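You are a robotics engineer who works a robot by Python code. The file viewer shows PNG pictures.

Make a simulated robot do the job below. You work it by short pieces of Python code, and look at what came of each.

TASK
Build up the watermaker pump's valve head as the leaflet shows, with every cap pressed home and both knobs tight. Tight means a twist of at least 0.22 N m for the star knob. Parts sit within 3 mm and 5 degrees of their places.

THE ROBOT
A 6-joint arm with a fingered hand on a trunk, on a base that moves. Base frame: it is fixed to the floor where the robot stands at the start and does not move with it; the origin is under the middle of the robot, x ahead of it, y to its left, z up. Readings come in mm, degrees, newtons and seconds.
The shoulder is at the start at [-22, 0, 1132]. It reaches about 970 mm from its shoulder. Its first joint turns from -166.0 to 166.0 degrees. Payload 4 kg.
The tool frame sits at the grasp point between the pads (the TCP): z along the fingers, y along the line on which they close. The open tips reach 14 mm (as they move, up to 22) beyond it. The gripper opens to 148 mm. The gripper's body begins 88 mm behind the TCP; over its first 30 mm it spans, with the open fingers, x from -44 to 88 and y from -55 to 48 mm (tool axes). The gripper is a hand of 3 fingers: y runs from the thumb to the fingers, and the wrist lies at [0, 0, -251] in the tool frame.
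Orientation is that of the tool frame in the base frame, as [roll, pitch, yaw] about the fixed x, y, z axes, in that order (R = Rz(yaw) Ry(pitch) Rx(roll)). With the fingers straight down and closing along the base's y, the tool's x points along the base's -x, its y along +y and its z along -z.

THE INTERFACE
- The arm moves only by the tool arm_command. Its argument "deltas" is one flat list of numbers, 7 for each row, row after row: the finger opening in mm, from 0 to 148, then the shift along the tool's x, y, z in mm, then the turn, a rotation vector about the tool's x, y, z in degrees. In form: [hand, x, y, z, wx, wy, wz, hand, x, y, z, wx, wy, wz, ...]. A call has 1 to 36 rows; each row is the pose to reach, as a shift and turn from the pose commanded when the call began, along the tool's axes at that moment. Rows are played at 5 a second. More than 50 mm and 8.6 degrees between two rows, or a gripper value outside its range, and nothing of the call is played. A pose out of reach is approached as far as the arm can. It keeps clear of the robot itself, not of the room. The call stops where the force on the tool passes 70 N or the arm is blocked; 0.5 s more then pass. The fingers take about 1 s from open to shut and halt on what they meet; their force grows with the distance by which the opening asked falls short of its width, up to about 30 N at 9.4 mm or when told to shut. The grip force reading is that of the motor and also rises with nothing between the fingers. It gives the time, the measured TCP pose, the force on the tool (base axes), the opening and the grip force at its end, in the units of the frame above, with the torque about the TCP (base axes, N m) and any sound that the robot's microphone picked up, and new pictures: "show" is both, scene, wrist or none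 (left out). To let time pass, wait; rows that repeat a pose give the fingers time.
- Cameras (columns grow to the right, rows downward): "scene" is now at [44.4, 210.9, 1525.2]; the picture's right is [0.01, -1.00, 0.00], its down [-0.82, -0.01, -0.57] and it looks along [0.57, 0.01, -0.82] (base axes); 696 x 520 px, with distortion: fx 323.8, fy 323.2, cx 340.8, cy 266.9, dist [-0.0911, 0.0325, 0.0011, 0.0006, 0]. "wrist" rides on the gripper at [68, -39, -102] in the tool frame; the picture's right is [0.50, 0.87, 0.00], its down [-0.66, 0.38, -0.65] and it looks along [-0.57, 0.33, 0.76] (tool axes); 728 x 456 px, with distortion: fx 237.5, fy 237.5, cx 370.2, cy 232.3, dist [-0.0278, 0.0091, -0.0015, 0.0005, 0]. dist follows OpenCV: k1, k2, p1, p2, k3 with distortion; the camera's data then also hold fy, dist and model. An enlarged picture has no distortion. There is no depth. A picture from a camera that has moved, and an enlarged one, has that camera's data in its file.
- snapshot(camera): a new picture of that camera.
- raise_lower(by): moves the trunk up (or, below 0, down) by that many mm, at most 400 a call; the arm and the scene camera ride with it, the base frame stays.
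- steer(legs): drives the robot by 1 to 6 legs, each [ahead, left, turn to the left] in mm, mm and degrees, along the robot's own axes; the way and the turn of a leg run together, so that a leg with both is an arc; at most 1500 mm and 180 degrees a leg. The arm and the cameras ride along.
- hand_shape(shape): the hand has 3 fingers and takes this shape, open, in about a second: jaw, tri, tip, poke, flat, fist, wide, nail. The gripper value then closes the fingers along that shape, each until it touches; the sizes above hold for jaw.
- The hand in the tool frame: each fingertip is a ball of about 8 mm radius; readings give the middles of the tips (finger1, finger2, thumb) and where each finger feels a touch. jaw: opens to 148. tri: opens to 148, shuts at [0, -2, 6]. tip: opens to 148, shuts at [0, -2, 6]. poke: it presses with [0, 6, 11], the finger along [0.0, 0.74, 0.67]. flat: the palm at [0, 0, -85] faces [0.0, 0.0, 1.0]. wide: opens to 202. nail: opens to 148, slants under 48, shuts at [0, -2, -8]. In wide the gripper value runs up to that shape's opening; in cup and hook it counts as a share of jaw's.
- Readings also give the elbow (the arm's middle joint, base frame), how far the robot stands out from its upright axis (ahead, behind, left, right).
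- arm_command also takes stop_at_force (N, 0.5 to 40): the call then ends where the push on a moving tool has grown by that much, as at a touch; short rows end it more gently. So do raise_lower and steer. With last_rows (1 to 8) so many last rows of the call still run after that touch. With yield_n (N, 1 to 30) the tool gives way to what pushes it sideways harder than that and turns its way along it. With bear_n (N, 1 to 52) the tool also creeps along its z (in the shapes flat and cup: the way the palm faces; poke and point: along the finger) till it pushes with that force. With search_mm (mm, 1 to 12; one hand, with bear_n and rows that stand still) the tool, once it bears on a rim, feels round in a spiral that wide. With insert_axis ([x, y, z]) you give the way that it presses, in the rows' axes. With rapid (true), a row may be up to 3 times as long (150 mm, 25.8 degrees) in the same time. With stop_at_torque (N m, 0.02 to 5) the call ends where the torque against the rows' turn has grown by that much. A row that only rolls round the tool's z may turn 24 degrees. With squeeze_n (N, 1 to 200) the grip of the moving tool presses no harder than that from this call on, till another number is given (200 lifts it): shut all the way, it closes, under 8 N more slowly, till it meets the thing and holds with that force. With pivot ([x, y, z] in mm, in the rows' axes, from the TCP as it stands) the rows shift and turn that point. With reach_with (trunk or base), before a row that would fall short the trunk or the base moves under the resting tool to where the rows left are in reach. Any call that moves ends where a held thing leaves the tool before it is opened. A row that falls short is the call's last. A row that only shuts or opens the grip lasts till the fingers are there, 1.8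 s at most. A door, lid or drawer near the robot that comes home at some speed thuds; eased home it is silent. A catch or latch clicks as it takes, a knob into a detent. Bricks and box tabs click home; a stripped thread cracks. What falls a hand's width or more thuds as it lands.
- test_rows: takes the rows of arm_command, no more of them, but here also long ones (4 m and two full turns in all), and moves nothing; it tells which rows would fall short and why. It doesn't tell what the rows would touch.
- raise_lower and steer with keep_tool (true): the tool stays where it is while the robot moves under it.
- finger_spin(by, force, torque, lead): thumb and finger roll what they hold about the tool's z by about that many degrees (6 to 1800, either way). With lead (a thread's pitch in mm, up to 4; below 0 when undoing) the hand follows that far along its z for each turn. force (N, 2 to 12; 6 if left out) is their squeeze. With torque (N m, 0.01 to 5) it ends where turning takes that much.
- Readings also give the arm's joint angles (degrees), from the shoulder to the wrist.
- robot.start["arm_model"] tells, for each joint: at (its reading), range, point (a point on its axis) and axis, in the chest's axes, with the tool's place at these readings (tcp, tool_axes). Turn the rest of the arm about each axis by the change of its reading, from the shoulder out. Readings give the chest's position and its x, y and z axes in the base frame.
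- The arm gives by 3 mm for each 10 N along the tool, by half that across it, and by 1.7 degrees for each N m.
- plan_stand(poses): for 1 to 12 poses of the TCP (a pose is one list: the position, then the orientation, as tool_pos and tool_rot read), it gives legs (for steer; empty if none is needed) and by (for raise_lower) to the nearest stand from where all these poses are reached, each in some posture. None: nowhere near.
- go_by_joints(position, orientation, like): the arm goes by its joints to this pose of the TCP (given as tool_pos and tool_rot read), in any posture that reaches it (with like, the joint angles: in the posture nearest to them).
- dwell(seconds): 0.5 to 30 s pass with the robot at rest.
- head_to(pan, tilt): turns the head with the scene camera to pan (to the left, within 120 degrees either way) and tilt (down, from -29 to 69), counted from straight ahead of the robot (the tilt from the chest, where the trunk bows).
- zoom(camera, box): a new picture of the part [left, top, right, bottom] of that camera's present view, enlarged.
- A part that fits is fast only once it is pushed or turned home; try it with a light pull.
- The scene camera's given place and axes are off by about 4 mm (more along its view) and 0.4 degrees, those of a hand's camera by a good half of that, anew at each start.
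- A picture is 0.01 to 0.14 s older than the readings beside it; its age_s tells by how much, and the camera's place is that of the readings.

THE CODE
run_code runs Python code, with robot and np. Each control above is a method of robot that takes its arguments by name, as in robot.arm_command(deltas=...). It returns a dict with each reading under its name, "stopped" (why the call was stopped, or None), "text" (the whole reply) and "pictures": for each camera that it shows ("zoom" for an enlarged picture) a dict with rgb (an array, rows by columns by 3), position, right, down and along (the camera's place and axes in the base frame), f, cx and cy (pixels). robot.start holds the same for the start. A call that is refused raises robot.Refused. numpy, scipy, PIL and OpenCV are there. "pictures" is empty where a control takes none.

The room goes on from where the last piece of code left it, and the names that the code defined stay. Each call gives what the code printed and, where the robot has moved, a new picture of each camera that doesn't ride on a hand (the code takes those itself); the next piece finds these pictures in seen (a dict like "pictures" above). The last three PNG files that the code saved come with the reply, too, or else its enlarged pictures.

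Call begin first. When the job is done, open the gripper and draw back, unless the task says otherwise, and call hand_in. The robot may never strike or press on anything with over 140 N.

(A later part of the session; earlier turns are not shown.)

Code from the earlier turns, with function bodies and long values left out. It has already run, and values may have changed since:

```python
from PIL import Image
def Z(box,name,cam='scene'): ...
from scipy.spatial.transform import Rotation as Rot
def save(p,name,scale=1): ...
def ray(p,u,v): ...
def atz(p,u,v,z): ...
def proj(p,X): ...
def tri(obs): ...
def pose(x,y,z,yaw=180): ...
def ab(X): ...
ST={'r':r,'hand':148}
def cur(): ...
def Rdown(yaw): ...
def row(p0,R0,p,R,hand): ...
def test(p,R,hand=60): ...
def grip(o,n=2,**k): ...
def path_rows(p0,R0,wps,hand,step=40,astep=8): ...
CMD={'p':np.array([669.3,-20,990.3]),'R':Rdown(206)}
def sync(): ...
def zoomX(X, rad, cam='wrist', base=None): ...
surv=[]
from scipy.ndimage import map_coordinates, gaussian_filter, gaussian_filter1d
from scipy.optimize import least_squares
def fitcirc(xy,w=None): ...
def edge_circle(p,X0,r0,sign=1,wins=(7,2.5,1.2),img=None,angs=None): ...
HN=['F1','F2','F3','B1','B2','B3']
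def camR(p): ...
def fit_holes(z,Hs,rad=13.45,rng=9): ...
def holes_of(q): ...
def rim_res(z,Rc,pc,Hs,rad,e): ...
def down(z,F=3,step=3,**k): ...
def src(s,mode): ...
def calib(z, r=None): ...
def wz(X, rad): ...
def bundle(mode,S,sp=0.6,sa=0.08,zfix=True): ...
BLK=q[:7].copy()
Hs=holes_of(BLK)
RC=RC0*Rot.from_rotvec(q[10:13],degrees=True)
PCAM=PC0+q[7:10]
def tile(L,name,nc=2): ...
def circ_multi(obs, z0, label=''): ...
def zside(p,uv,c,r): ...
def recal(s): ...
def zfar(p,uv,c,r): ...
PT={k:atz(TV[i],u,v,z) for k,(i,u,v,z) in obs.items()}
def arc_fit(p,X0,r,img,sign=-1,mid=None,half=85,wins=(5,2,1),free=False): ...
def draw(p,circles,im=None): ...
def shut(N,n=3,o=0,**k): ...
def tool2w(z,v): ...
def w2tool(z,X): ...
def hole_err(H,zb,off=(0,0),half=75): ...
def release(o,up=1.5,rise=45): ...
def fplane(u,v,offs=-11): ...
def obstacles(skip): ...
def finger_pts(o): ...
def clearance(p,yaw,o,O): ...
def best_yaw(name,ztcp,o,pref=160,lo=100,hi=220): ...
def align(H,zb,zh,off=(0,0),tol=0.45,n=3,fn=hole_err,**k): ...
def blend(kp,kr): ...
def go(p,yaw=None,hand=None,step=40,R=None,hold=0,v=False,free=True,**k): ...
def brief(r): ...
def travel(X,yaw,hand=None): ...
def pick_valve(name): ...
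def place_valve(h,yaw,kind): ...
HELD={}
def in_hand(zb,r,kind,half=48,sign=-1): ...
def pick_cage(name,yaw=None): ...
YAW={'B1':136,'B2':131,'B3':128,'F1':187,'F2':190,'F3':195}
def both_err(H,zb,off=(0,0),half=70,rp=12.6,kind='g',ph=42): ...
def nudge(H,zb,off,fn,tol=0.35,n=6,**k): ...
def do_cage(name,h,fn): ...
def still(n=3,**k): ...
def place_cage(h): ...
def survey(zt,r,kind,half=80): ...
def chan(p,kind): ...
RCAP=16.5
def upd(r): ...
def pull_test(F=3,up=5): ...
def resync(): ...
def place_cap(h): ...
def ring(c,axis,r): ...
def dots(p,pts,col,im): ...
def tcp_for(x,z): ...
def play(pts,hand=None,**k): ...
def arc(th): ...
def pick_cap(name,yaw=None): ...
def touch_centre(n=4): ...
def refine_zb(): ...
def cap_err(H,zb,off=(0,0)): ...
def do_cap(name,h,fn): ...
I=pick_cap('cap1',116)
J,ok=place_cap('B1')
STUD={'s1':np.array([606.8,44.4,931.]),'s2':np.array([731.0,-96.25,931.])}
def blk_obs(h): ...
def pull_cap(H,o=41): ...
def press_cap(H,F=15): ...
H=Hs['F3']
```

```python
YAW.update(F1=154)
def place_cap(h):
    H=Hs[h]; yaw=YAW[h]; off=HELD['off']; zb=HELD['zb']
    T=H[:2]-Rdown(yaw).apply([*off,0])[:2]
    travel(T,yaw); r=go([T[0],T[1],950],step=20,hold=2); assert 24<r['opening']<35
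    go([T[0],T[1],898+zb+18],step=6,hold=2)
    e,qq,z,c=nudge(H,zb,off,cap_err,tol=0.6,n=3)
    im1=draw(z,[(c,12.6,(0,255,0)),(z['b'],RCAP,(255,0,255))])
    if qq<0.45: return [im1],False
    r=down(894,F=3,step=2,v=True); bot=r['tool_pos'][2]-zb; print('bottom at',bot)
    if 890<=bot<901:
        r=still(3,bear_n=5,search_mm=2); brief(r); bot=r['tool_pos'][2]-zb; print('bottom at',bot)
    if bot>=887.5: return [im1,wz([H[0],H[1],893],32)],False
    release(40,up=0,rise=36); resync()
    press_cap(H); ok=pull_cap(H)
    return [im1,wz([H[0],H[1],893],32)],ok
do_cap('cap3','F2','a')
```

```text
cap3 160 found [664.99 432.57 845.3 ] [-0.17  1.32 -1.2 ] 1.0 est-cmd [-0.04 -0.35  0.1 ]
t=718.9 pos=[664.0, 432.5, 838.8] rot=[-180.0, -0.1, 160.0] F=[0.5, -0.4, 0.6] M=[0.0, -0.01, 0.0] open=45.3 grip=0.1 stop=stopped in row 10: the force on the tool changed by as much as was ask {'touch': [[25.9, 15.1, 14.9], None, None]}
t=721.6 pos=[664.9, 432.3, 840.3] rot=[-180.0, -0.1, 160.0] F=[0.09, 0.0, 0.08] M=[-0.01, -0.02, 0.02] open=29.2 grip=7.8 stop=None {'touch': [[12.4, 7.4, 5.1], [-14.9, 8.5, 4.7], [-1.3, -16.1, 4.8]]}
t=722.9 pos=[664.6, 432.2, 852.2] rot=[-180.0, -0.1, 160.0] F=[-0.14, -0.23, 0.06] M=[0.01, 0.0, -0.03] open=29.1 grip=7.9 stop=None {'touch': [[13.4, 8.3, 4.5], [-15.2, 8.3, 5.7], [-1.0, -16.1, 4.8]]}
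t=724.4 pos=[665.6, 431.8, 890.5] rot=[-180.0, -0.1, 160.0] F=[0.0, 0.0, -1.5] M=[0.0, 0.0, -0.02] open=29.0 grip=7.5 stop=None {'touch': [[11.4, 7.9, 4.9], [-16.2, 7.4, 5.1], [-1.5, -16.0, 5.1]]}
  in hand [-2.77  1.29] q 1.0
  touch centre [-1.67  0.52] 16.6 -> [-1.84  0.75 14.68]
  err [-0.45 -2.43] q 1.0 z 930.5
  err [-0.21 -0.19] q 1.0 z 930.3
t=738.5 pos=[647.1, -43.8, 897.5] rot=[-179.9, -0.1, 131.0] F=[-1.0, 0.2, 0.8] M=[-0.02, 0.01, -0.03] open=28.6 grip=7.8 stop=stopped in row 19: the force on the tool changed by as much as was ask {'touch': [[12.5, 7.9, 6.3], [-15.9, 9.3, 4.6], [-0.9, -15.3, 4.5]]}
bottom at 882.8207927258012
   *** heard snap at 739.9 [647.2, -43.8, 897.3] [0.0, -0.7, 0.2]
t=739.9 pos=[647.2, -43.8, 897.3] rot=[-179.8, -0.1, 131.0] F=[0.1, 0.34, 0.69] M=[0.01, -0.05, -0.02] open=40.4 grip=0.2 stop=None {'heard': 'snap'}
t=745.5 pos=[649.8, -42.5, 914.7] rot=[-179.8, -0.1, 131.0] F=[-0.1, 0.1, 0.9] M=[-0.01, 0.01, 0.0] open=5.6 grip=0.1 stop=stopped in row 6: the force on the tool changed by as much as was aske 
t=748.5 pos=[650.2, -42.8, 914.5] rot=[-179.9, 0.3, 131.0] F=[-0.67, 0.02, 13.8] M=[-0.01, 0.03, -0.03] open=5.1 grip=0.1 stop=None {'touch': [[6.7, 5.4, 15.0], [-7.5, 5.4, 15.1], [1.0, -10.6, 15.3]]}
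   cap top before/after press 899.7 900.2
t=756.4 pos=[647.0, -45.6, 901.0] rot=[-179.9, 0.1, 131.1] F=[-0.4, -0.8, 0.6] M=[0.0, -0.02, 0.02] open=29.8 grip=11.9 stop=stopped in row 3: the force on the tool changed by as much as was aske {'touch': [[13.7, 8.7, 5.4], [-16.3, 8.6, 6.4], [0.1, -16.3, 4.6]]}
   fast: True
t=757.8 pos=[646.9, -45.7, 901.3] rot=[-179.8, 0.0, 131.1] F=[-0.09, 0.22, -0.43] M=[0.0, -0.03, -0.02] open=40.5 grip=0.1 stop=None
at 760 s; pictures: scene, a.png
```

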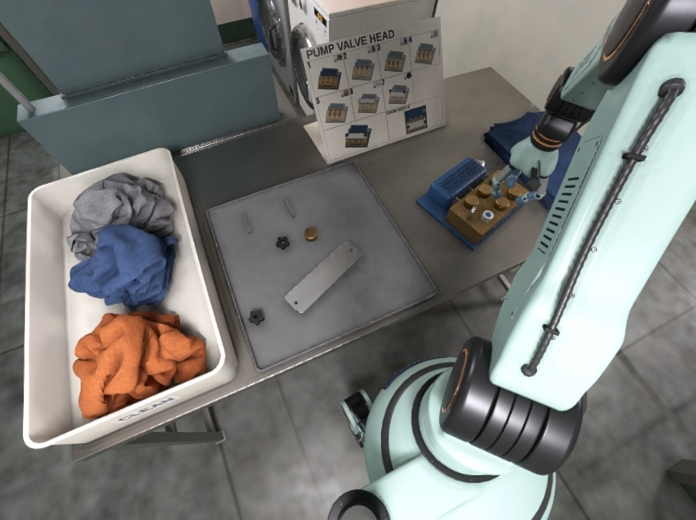

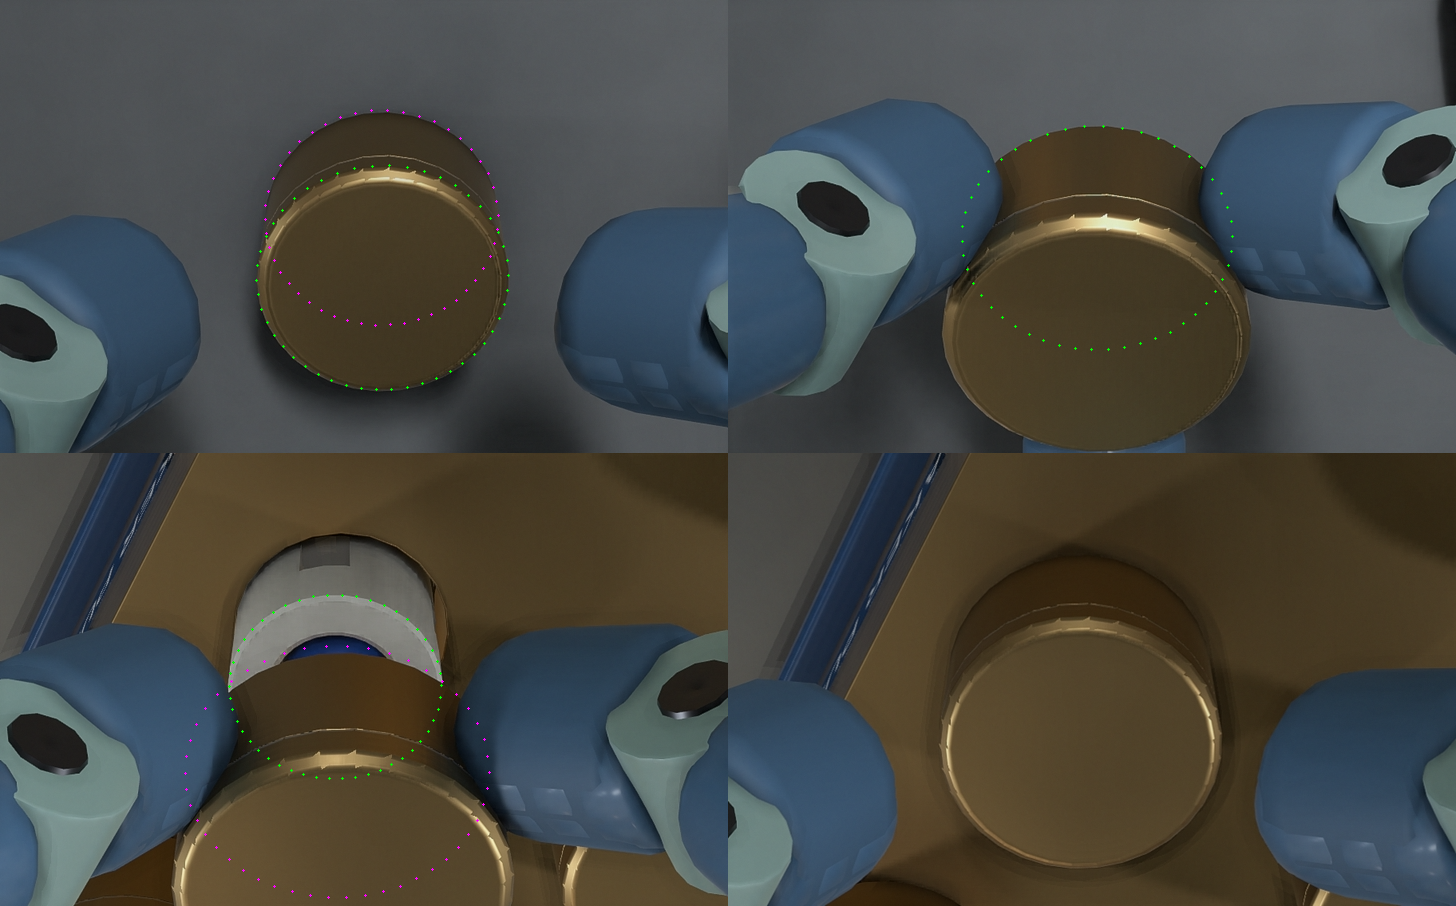

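```python
do_cap('cap5','F1','a')
travel(BLK[:2]+[-40,-40],190,148); go([BLK[0]-40,BLK[1]-40,970],hold=3); zA=wz([*BLK[:2],895],105)
go([BLK[0]+30,BLK[1]+30,985],hold=3); zB=wz([*BLK[:2],895],105)
tile([draw(z,[([*Hs[k][:2],900.8],RCAP,(0,255,0)) for k in HN]) for z in (zA,zB)],'b',1)
```

```text
cap5 170 found [581.51 431.77 845.3 ] [-0.79  0.24 -1.2 ] 1.0 est-cmd [ 1.38  0.42 -0.43]
t=769.7 pos=[581.9, 432.2, 838.6] rot=[179.8, -0.1, 170.1] F=[-0.7, 0.7, 0.7] M=[-0.03, -0.04, 0.0] open=44.4 grip=0.0 stop=stopped in row 10: the force on the tool changed by as much as was ask {'touch': [None, [-27.0, 11.8, 15.1], None]}
t=772.0 pos=[580.9, 431.9, 838.9] rot=[179.8, -0.1, 170.1] F=[-0.14, -0.03, 0.1] M=[-0.02, 0.0, 0.03] open=28.7 grip=5.5 stop=None {'touch': [[13.1, 7.9, 5.5], [-14.7, 8.3, 6.0], [-0.2, -16.3, 5.0]]}
t=773.5 pos=[581.3, 431.4, 852.8] rot=[179.8, -0.1, 170.1] F=[-0.4, 0.3, -0.18] M=[0.0, -0.01, -0.04] open=28.9 grip=7.9 stop=None {'touch': [[13.4, 8.1, 6.4], [-15.6, 10.1, 6.1], [-0.1, -15.9, 5.7]]}
t=774.9 pos=[581.7, 431.6, 891.6] rot=[179.7, -0.1, 170.1] F=[-0.8, -0.3, -0.9] M=[0.0, 0.0, 0.03] open=28.9 grip=8.2 stop=None {'touch': [[12.9, 8.7, 6.2], [-15.1, 10.0, 5.7], [-0.5, -14.9, 5.4]]}
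  in hand [-1.83  1.63] q 1.0
  touch centre [-1.04  1.51] 16.1 -> [-1.32  1.33 15.34]
  err [-0.75 -0.55] q 1.0 z 931.3
  err [-0.89 -0.52] q 1.0 z 931.5
  err [ 0.24 -0.49] q 1.0 z 931.4
t=789.6 pos=[609.5, -1.6, 897.6] rot=[-180.0, -0.1, 153.9] F=[0.3, 1.0, 1.4] M=[0.01, 0.03, 0.0] open=29.1 grip=7.3 stop=stopped in row 19: the force on the tool changed by as much as was ask {'touch': [[14.2, 8.7, 5.7], [-14.8, 10.3, 5.0], [-0.2, -14.9, 5.0]]}
bottom at 882.2608189211377
t=790.9 pos=[609.5, -1.6, 897.3] rot=[-180.0, -0.1, 153.9] F=[0.19, 0.01, 0.7] M=[0.04, -0.02, 0.02] open=38.9 grip=0.2 stop=None 
   *** heard snap at 791.9 [607.7, -1.9, 932.0] [-0.2, 0.0, -0.1]
t=796.4 pos=[614.5, -1.4, 915.7] rot=[-180.0, -0.1, 153.9] F=[-0.2, 0.4, 0.9] M=[0.03, 0.0, -0.02] open=4.5 grip=0.2 stop=stopped in row 7: the force on the tool changed by as much as was aske {'touch': [None, [-7.7, 3.9, 14.7], None]}
t=799.0 pos=[614.7, -1.5, 915.3] rot=[-179.9, 0.0, 154.0] F=[-0.48, 0.05, 13.85] M=[-0.07, 0.03, 0.0] open=5.1 grip=0.0 stop=None {'touch': [[7.6, 4.0, 15.7], [-7.9, 4.6, 15.4], [0.1, -11.2, 15.0]]}
   cap top before/after press 900.7 901.0
t=806.5 pos=[612.4, -2.8, 900.1] rot=[180.0, -0.1, 154.1] F=[-0.4, 0.1, -0.3] M=[0.03, -0.01, -0.02] open=29.8 grip=12.1 stop=stopped in row 2: the force on the tool changed by as much as was aske {'touch': [[16.6, 9.8, 4.9], [-12.0, 8.8, 3.7], [-0.7, -15.8, 4.0]]}
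   fast: True
t=807.9 pos=[612.4, -2.8, 900.6] rot=[180.0, -0.1, 154.1] F=[0.21, -0.11, -0.36] M=[-0.03, -0.01, 0.0] open=41.0 grip=0.1 stop=None
at 814 s; pictures: scene, a.png, b.png
```

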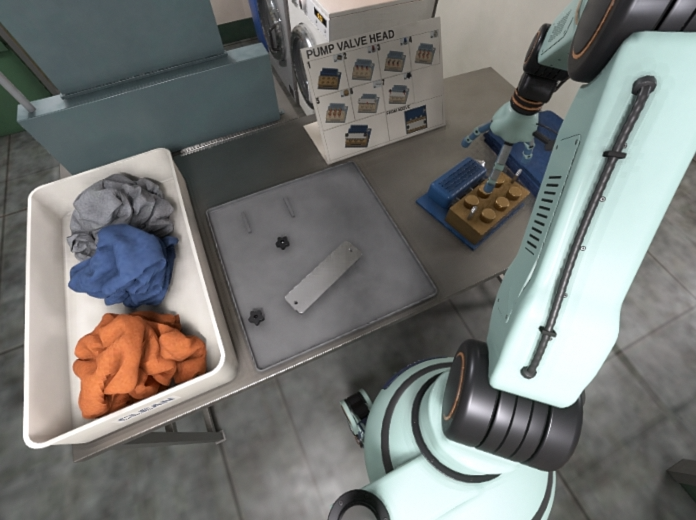

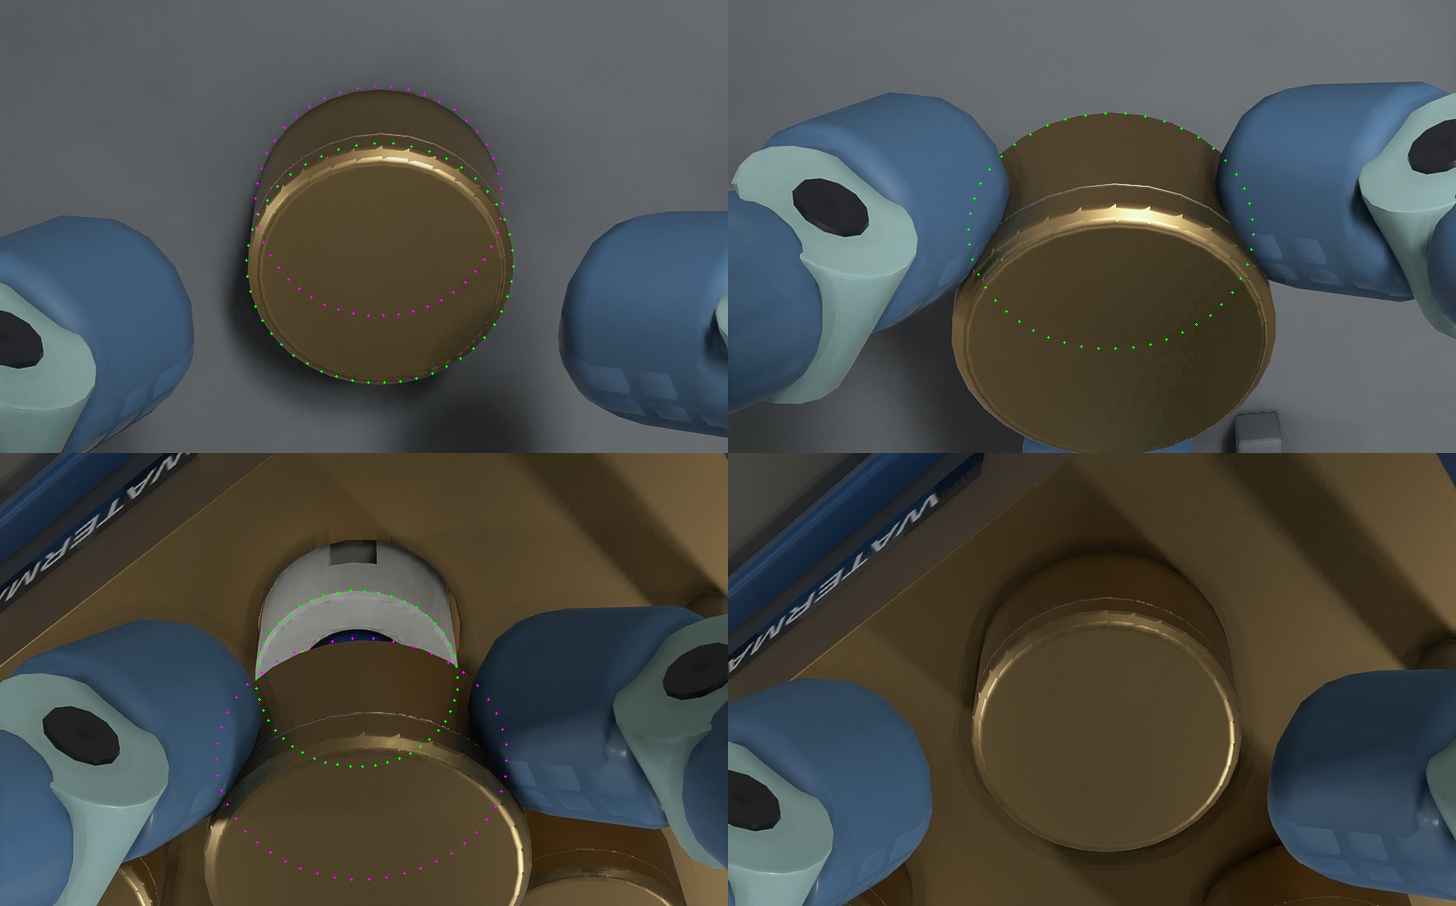

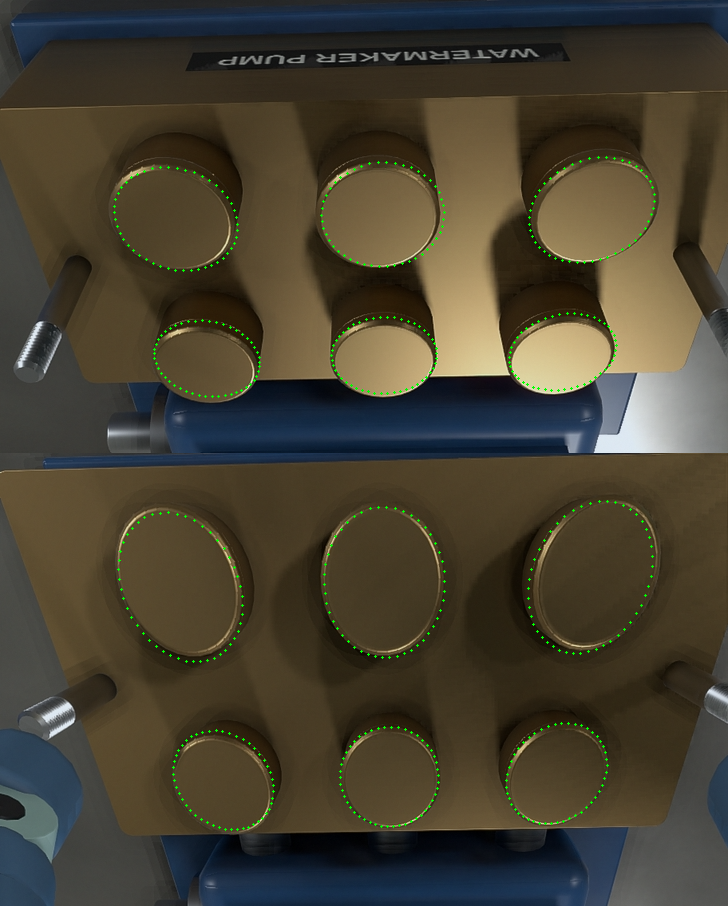

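```python
ph1=np.array([539.5,329.7,838]); ph2=np.array([398.5,454.4,838]); pm=(ph1+ph2)/2
paz=np.degrees(np.arctan2(*(ph2-ph1)[[1,0]])); print(paz,np.linalg.norm(ph2-ph1))
travel(ph1,198,100)
d=np.array([np.cos(np.radians(228)),np.sin(np.radians(228)),0])
go(ph1+d*40+[0,0,45],hold=3,step=25); Pa=wz(ph1+d*8,45)
go(ph1-d*45+[0,0,70],hold=3,step=25); Pb=wz(ph1,45)
go(ph2-d*45+[0,0,70],hold=3,step=25); Pc=wz(ph2,45)
go(ph2+d*40+[0,0,45],hold=3,step=25); Pd=wz(ph2+d*8,45)
tile([Pa,Pb,Pc,Pd],'a')
```

```text
138.5105466312985 188.23147983267836
at 825 s; pictures: scene, a.png
```

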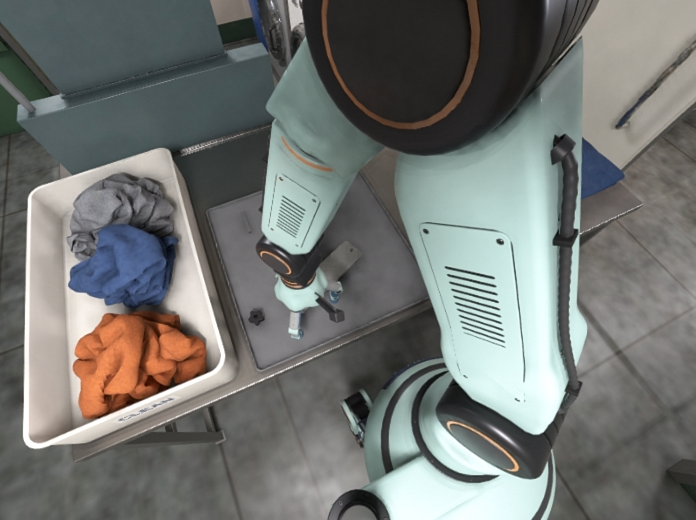

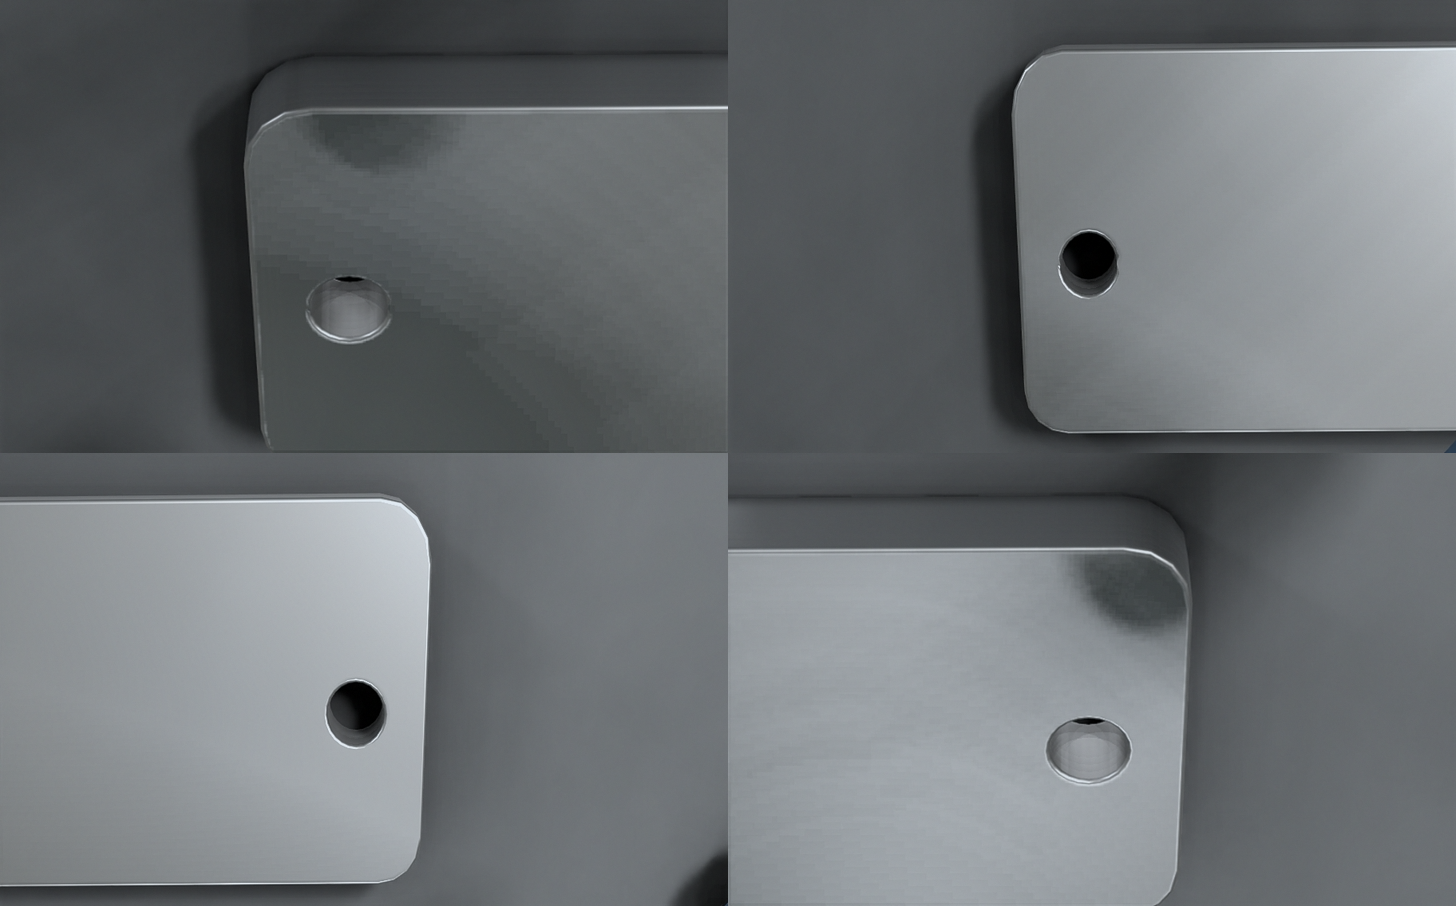

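```python
h1=circ_multi([(Pa,[(306,309),(392,309),(349,275),(349,344)]),(Pb,[(330,263),(391,263),(360,229),(360,298)])],837,'h1')
h2=circ_multi([(Pd,[(318,298),(404,298),(361,264),(361,332)]),(Pc,[(325,261),(387,261),(356,226),(356,295)])],837,'h2')
zt=(h1[2]+h2[2])/2; u=(h2-h1)[:3].copy();u[2]=0;Lh=np.linalg.norm(u);u/=Lh;w=np.array([-u[1],u[0],0]); pm=(h1+h2)[:3]/2
print(Lh,np.degrees(np.arctan2(u[1],u[0])),pm)
for nm,p,uv in [('b near',Pb,(500,48)),('b far',Pb,(500,432)),('b end',Pb,(290,250)),('c near',Pc,(200,47)),('c far',Pc,(200,431)),('c end',Pc,(426,250)),('a top',Pa,(500,107)),('d top',Pd,(200,95))]:
    X=atz(p,*uv,zt)-pm; print(nm,round(X@u,1),round(X@w,1))
def zwall(p,uv,off):
    o,d=ray(p,*uv); t=(off-(o-pm)@w)/(d@w); return (o+t*d)[2]
for p,a,b in [(Pa,(500,107),(500,54)),(Pd,(200,95),(200,42))]:
    off=(atz(p,*a,zt)-pm)@w; print('thick',zt-zwall(p,b,off),zwall(p,b,off))
z=recal(surv[11]); print('stud dia',np.linalg.norm(atz(z,519,36,930.5)-atz(z,519,81,930.5)))
z=recal(surv[10]); print('thread from',zside(z,(50,346),STUD['s2'],4))
```

```text
h1 [538.73 329.95 839.36   5.28] res 0.24
h2 [398.26 455.32 836.78   5.34] res 0.61
188.27262019042755 138.25190167698008 [468.5  392.63 838.07]
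b near -73.6 28.5
b far -67.6 -28.9
b end -106.1 1.9
c near 70.3 28.8
c far 63.7 -28.5
c end 105.4 1.9
a top -77.0 28.2
d top 76.7 30.0
thick 11.575046488976682 826.4962860458214
thick 11.727903756896353 826.3434287779017
stud dia 8.118864389948438
thread from 914.3311261467312
at 825 s; pictures: none, as the robot has not moved
```

```python
pyaw=138.25; T=pm+Rdown(pyaw).apply([0,13.5,0])
go([*CMD['p'][:2],915],step=15); go([T[0],T[1],915],pyaw,104,hold=3); resync()
go([T[0],T[1],868],step=12,hold=3)
def wfull(box=None):
    if box is None: return calib(robot.snapshot(camera='wrist')['pictures']['wrist'])
    return calib(robot.zoom(camera='wrist',box=box)['pictures']['zoom'])
def plate_pts(c,u,z):
    w=np.array([-u[1],u[0],0]); c=np.array([c[0],c[1],z]); th=np.linspace(0,2*np.pi,16)
    P_=[c+u*s+w*t for s in np.linspace(-100,100,41) for t in (-29,29)]+[c+u*s+w*t for s in (-106,106) for t in np.linspace(-22,22,9)]
    P_+=[c+u*s+5.2*(u*np.cos(a)+w*np.sin(a)) for s in (-94,94) for a in th]
    return np.array(P_)
z=wfull([170,0,570,340]); im=dots(z,plate_pts(pm,u,838),(0,255,0),z['rgb'].copy()); Image.fromarray(im).resize((1456,906)).save('a.png')
print(z['tp']-CMD['p'],ST['r']['fingertips'])
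```

```text
[-1.01  0.32 -0.32] [[52.0, 30.4, 5.6], [-51.8, 30.0, 5.8], [0.6, -59.8, 6.0]]
at 830 s; pictures: scene, a.png
```

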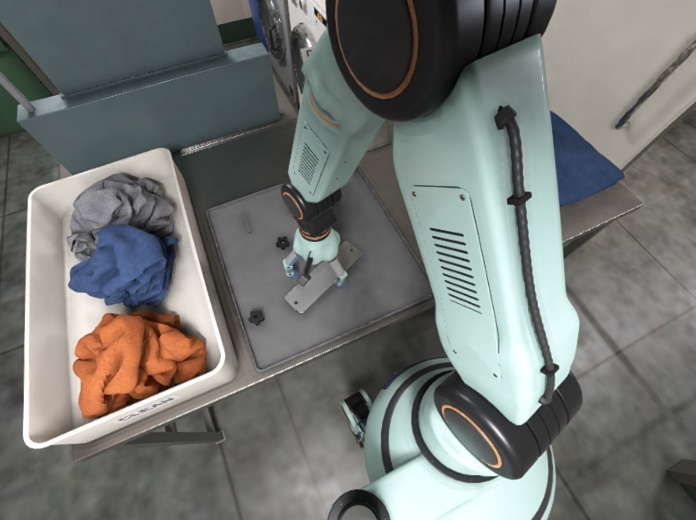

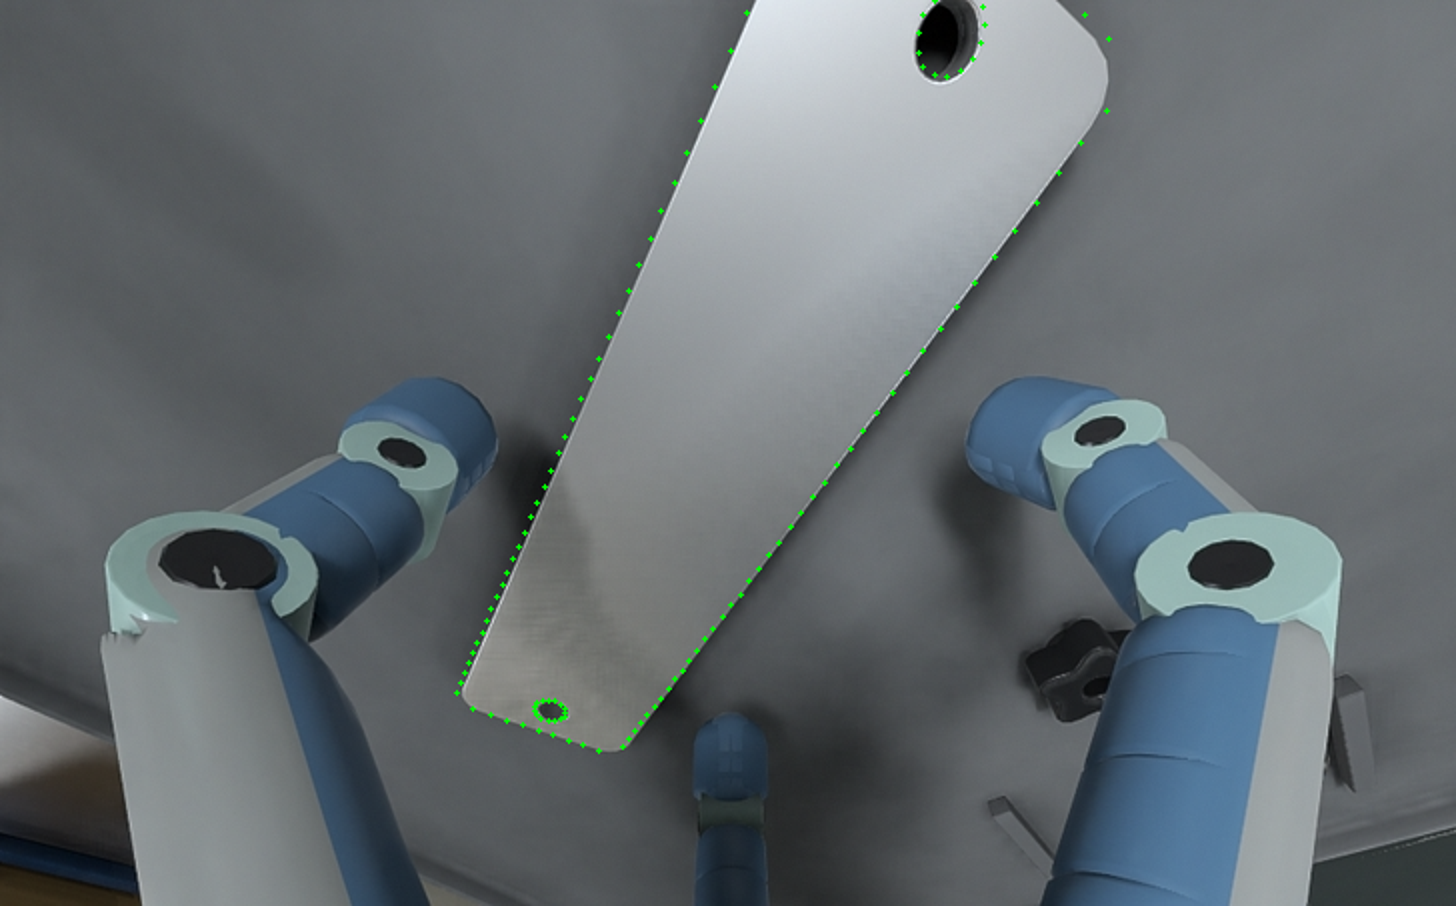

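```python
T=pm+Rdown(pyaw).apply([7,13.5,0])
go([T[0],T[1],856],step=6,hold=2)
r=down(835,F=2.5,step=2,v=True)
r=shut(20,n=6); brief(r); print(r['fingertips'])
zgrip=CMD['p'][2]
r=go(CMD['p']+[0,0,7],step=2,hold=2,v=True); print(r['fingertips'])
z1=wfull([170,0,570,340])
r=upd(robot.dwell(seconds=5)); brief(r)
z2=wfull([170,0,570,340])
tile([z1,z2],'a')
```

```text
t=833.8 pos=[473.0, 408.1, 839.1] rot=[179.9, 0.0, 137.9] F=[-0.3, 0.5, 0.7] M=[0.01, 0.0, 0.02] open=104.0 grip=0.1 stop=stopped in row 11: the force on the tool changed by as much as was ask {'touch': [[56.2, 30.3, 14.5], None, None]}
t=838.0 pos=[473.3, 408.4, 838.7] rot=[-180.0, 0.1, 138.1] F=[0.96, 0.75, 0.62] M=[0.01, -0.01, -0.02] open=65.2 grip=20.0 stop=None {'touch': [[19.1, 10.0, 2.2], [-18.0, 11.1, 3.0], [0.0, -47.7, 6.0]]}
[[19.9, 15.3, 3.4], [-18.6, 16.0, 2.7], [-0.1, -52.1, 5.6]]
t=839.3 pos=[471.0, 407.3, 845.0] rot=[179.8, 0.0, 138.0] F=[0.18, -0.44, -3.95] M=[0.07, -0.02, 0.01] open=66.0 grip=20.1 stop=None {'touch': [[20.2, 8.8, 2.9], [-19.3, 9.8, 3.2], [-0.1, -49.1, 6.0]]}
[[20.7, 13.9, 3.3], [-18.9, 14.6, 2.6], [-0.1, -53.3, 6.3]]
t=844.3 pos=[471.0, 407.4, 844.7] rot=[179.8, 0.0, 138.0] F=[-0.06, -0.05, -3.77] M=[0.1, -0.04, 0.02] open=65.8 grip=19.6 stop=None {'touch': [[20.0, 8.8, 3.9], [-18.7, 10.3, 4.0], [0.1, -49.2, 5.7]]}
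at 844 s; pictures: scene, a.png
```

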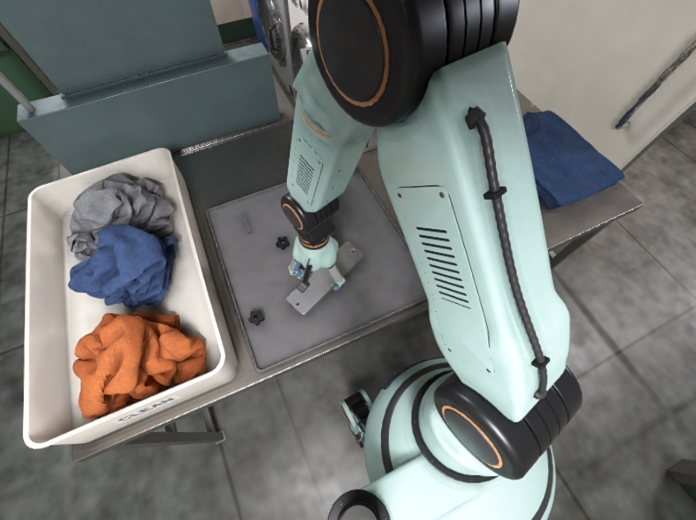

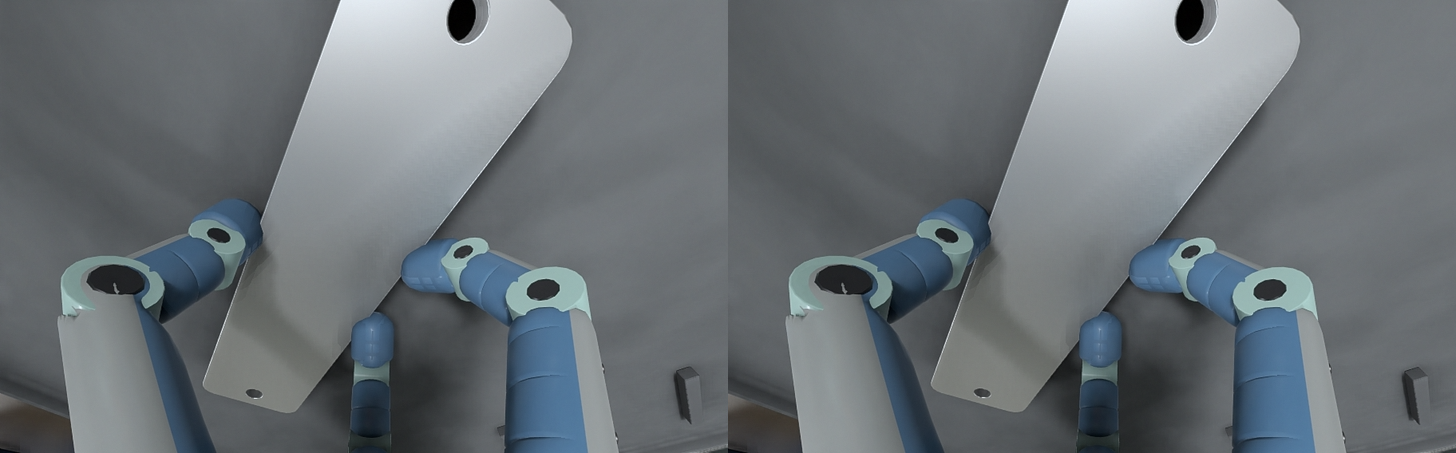

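```python
def toolpic(z):
    t=dict(z); M=RC.as_matrix(); t.update(position=PCAM,right=M[:,0],down=M[:,1],along=M[:,2]); return t
def plate_model():
    P_=[];N_=[]
    for s in np.linspace(-95,95,39):
        for t in (-1,1): P_.append([s,28.6*t,0]);N_.append([0,t,0])
    for s in (-1,1):
        for t in np.linspace(-18,18,7): P_.append([105.6*s,t,0]);N_.append([s,0,0])
        for a in np.linspace(0,2*np.pi,16,endpoint=False): P_.append([94*s+5.25*np.cos(a),5.25*np.sin(a),0]);N_.append([-np.cos(a),-np.sin(a),0])
    return np.array(P_),np.array(N_)
PM,PN=plate_model()
def plate_fit(z,q0,wins=(3,1.5,0.8,0.8)):
    t=toolpic(z); g=gaussian_filter(z['rgb'].astype(float).mean(2),0.8); blue=gaussian_filter(np.abs(z['rgb'][...,2].astype(float)-z['rgb'][...,0]),3)>22
    q=np.array(q0,float); Hh,Ww=g.shape
    X=lambda q,P_: q[:3]+Rot.from_rotvec(q[3:],degrees=True).apply(P_)
    for w_ in wins:
        ss=np.arange(-w_,w_,0.05); pts=PM[:,None]+PN[:,None]*ss[None,:,None]
        uv=proj(t,X(q,pts.reshape(-1,3))).reshape(len(PM),-1,2)
        ok=((uv[...,0]>1)&(uv[...,0]<Ww-2)&(uv[...,1]>1)&(uv[...,1]<Hh-2)).all(1)
        val=map_coordinates(g,[uv[...,1].ravel(),uv[...,0].ravel()],order=1,mode='nearest').reshape(len(PM),-1)
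        bl=map_coordinates(blue.astype(float),[uv[...,1].ravel(),uv[...,0].ravel()],order=0,mode='nearest').reshape(len(PM),-1).any(1)
        d=-gaussian_filter1d(val,2,axis=1,order=1); i=d.argmax(1); ok&=~bl&(i>0)&(i<len(ss)-1)
        E=uv[np.arange(len(PM)),i][ok]; nn=(uv[:,-1]-uv[:,0])[ok]
        tg=(proj(t,X(q,PM+np.cross(PN,[0,0,1.])*0.2))-proj(t,X(q,PM)))[ok]; nn=np.c_[-tg[:,1],tg[:,0]]; nn/=np.linalg.norm(nn,axis=1)[:,None]
        s=least_squares(lambda q:((proj(t,X(q,PM[ok]))-E)*nn).sum(1),q,loss='cauchy',f_scale=0.5); q=s.x
    im=dots(t,X(q,PM),(0,255,0),z['rgb'].copy())
    print('plate in tool',q,'n',ok.sum(),'med res',np.median(np.abs(s.fun)).round(2))
    return q,im
t=toolpic(z1); a=atz(t,468,16,2.5); b=atz(t,254,393,2.5); print(a,b,np.linalg.norm(a-b))
q0=[*((a+b)/2),0,0,np.degrees(np.arctan2(*(a-b)[[1,0]]))]
qa,ima=plate_fit(z1,q0); qb,imb=plate_fit(z2,qa)
Image.fromarray(imb).resize((1456,906)).save('a.png')
```

```text
[ 86.79 -20.54   2.5 ] [-101.84  -17.75    2.5 ] 188.6562345449565
plate in tool [ -7.25 -19.83   1.01  -2.37   0.39  -0.84] n 96 med res 0.22
plate in tool [ -7.28 -19.83   1.32  -2.27   0.48  -0.81] n 96 med res 0.21
at 844 s; pictures: a.png
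```

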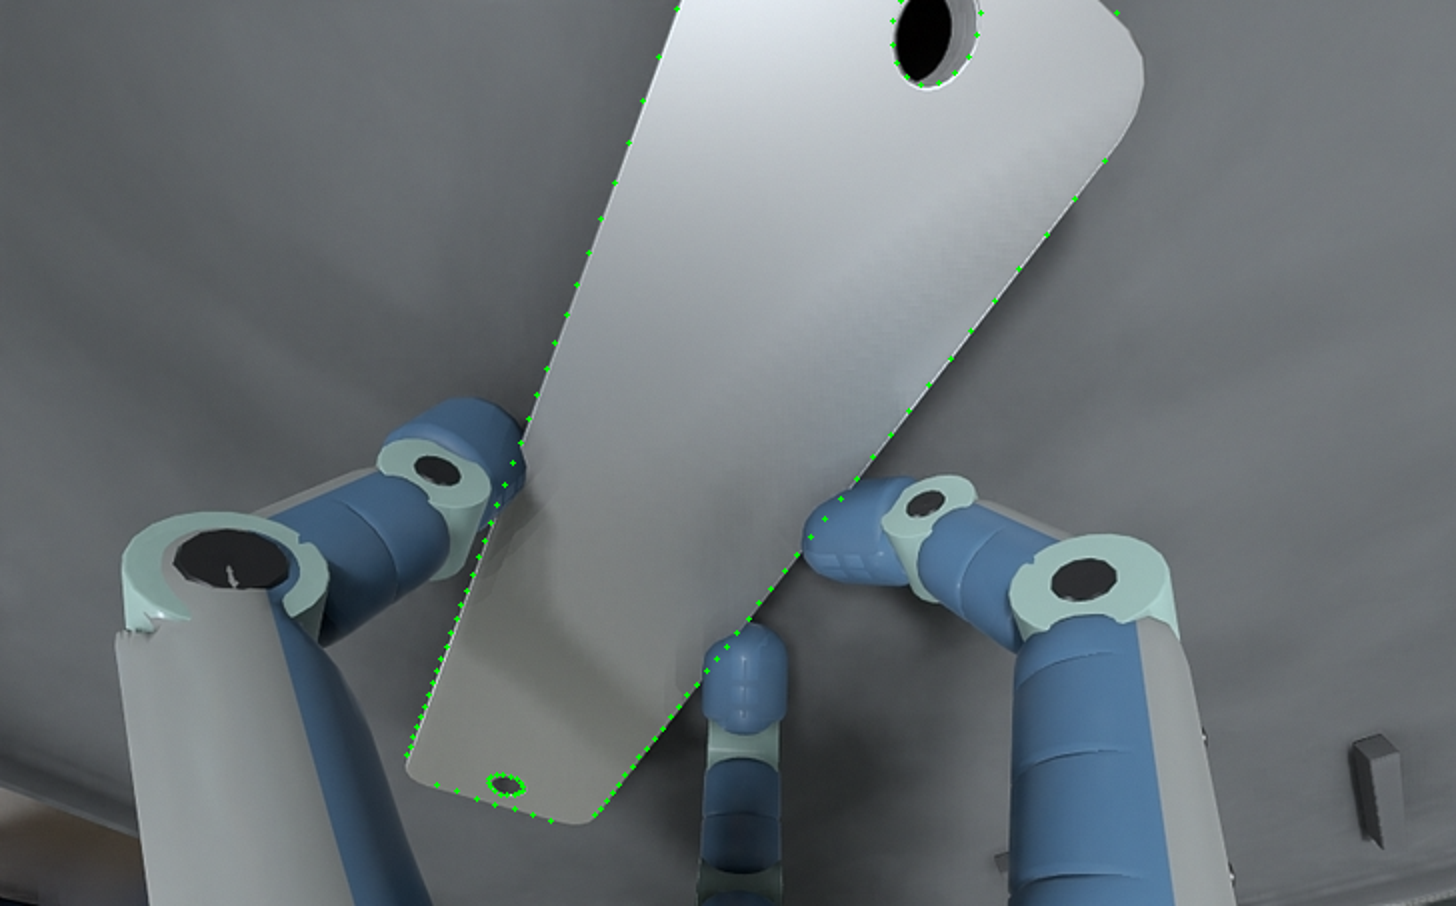

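```python
q=qb
for i in range(3):
    r=upd(robot.dwell(seconds=8)); brief(r)
    q,im=plate_fit(wfull([170,0,570,340]),q,wins=(1.5,0.8,0.8))
```

```text
t=852.3 pos=[471.0, 407.3, 844.7] rot=[179.8, 0.0, 138.0] F=[-0.04, -0.03, -3.83] M=[0.09, -0.03, -0.02] open=65.8 grip=20.3 stop=None {'touch': [[19.2, 9.1, 3.3], [-19.7, 10.4, 4.1], [0.2, -49.4, 6.1]]}
plate in tool [ -7.27 -19.83   1.32  -2.27   0.48  -0.82] n 97 med res 0.22
t=860.3 pos=[471.0, 407.4, 844.7] rot=[179.8, 0.0, 138.0] F=[-0.01, 0.05, -3.85] M=[0.1, -0.02, -0.02] open=65.8 grip=20.5 stop=None {'touch': [[20.2, 9.3, 3.2], [-18.8, 9.8, 3.5], [-0.3, -48.7, 6.8]]}
plate in tool [ -7.26 -19.82   1.3   -2.18   0.49  -0.82] n 97 med res 0.22
t=868.3 pos=[471.0, 407.4, 844.7] rot=[179.8, 0.0, 138.0] F=[0.11, -0.07, -3.82] M=[0.09, -0.03, 0.01] open=65.8 grip=20.0 stop=None {'touch': [[20.2, 9.3, 3.1], [-19.0, 10.0, 3.5], [-0.2, -49.1, 6.3]]}
plate in tool [ -7.28 -19.82   1.32  -2.2    0.48  -0.82] n 96 med res 0.21
at 868 s; pictures: scene, 912_zoom.png, 914_zoom.png, 916_zoom.png
```

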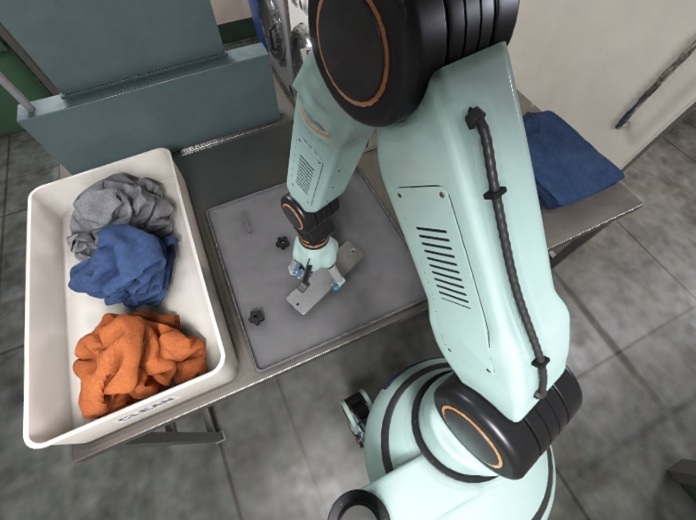

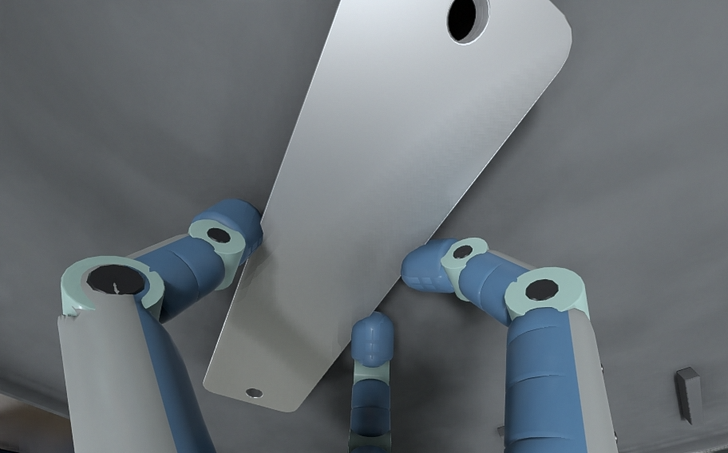

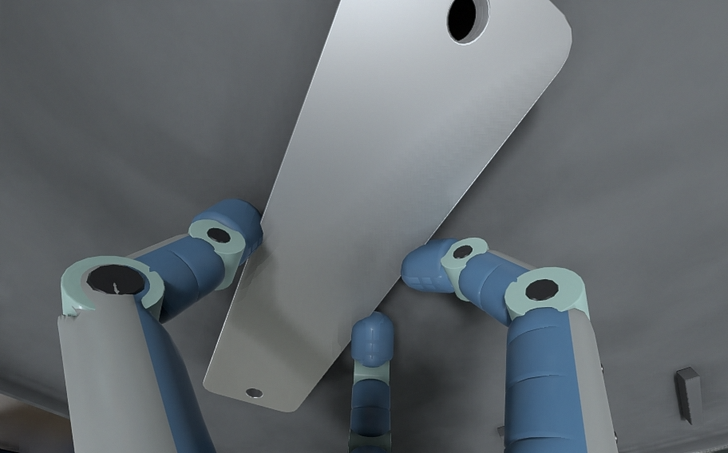

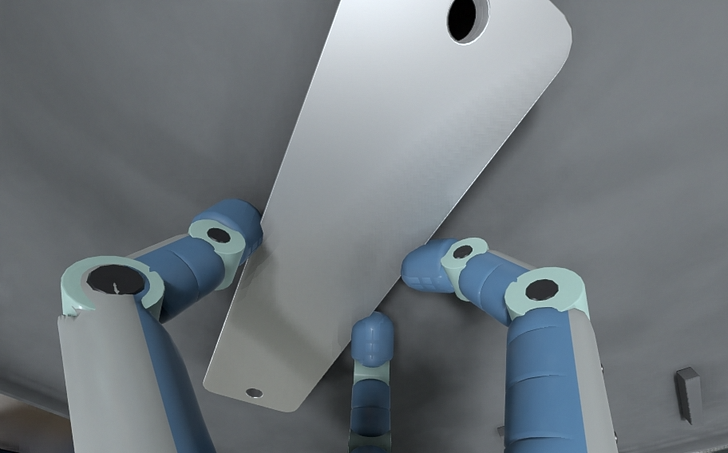

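```python
def smooth(p,R=None,step=12,hold=2,blend_=True,**k):
    p=np.array(p,float); p0,R0=CMD['p'],CMD['R']; R=R0 if R is None else R
    N=int(min(34,max(4,np.ceil(np.linalg.norm(p-p0)/step*1.57)))); rv=(R0.inv()*R).as_rotvec()
    rows=[row(p0,R0,p0+(p-p0)*s,R0*Rot.from_rotvec(rv*s),ST['hand']) for s in (1-np.cos(np.pi*np.arange(1,N+1)/N))/2]
    rows+=[rows[-1]]*hold
    r=upd(robot.arm_command(deltas=[x for q_ in rows for x in q_],**k))
    if r['stopped']: CMD['p']=cur()[0]
    else:
        CMD['p'],CMD['R']=p,R
        if blend_ and np.linalg.norm(p-p0)>40: blend(0.5,0.25)
    brief(r); return r
def plate_pose(c,az,ztop,q):
    R=Rdown(az)*Rot.from_rotvec(q[3:],degrees=True).inv()
    return np.array([c[0],c[1],ztop])-R.apply(q[:3]),R
SC=(STUD['s1']+STUD['s2'])/2; SAZ=np.degrees(np.arctan2(*(STUD['s1']-STUD['s2'])[[1,0]])); print(SC,SAZ)
pT,RT=plate_pose(SC,SAZ,931+12+20,q)
r=smooth(CMD['p']+[0,0,22],step=6); assert not r['stopped']
r=smooth([500,275,867],RT,step=14); assert not r['stopped']
q,im=plate_fit(wfull([170,0,570,340]),q,wins=(2,0.8,0.8)); assert q[2]<2.6
r=smooth([500,275,972],step=12); assert not r['stopped']
r=smooth([pT[0],pT[1],972],RT,step=16); assert not r['stopped']
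z=wfull([170,0,570,340]); q,im=plate_fit(z,q,wins=(2,0.8,0.8)); Image.fromarray(im).resize((1456,906)).save('a.png')
```

```text
[668.9  -25.93 931.  ] 131.44588869042403
t=870.0 pos=[472.1, 408.3, 867.3] rot=[179.8, 0.0, 138.0] F=[-0.28, 0.11, -4.12] M=[0.05, -0.05, -0.01] open=65.8 grip=19.8 stop=None {'touch': [[19.4, 9.1, 3.7], [-19.2, 9.6, 4.2], [0.3, -49.2, 6.5]]}
t=873.7 pos=[498.9, 276.7, 867.0] rot=[-177.6, 0.2, 130.5] F=[0.46, 0.25, -3.86] M=[0.06, -0.05, -0.02] open=65.7 grip=20.7 stop=None {'touch': [[19.7, 8.7, 3.2], [-19.6, 9.7, 3.7], [-0.3, -48.1, 6.1]]}
plate in tool [ -7.38 -19.79   1.44  -2.12   0.69  -0.81] n 97 med res 0.19
t=877.0 pos=[499.4, 274.4, 971.5] rot=[-177.5, 0.2, 130.5] F=[-0.12, 0.16, -3.29] M=[0.07, -0.03, 0.02] open=65.8 grip=19.9 stop=None {'touch': [[19.9, 8.7, 3.0], [-19.7, 9.8, 3.6], [0.3, -49.1, 5.8]]}
t=884.1 pos=[679.6, -7.9, 974.2] rot=[-177.8, 0.7, 130.5] F=[-0.04, -0.51, -4.03] M=[0.09, -0.05, 0.01] open=65.7 grip=19.8 stop=None {'touch': [[19.7, 8.6, 3.1], [-20.1, 9.8, 4.4], [0.4, -48.9, 6.0]]}
plate in tool [ -7.34 -19.72   0.86  -0.48   1.41  -0.95] n 67 med res 0.18
at 884 s; pictures: scene, a.png
```

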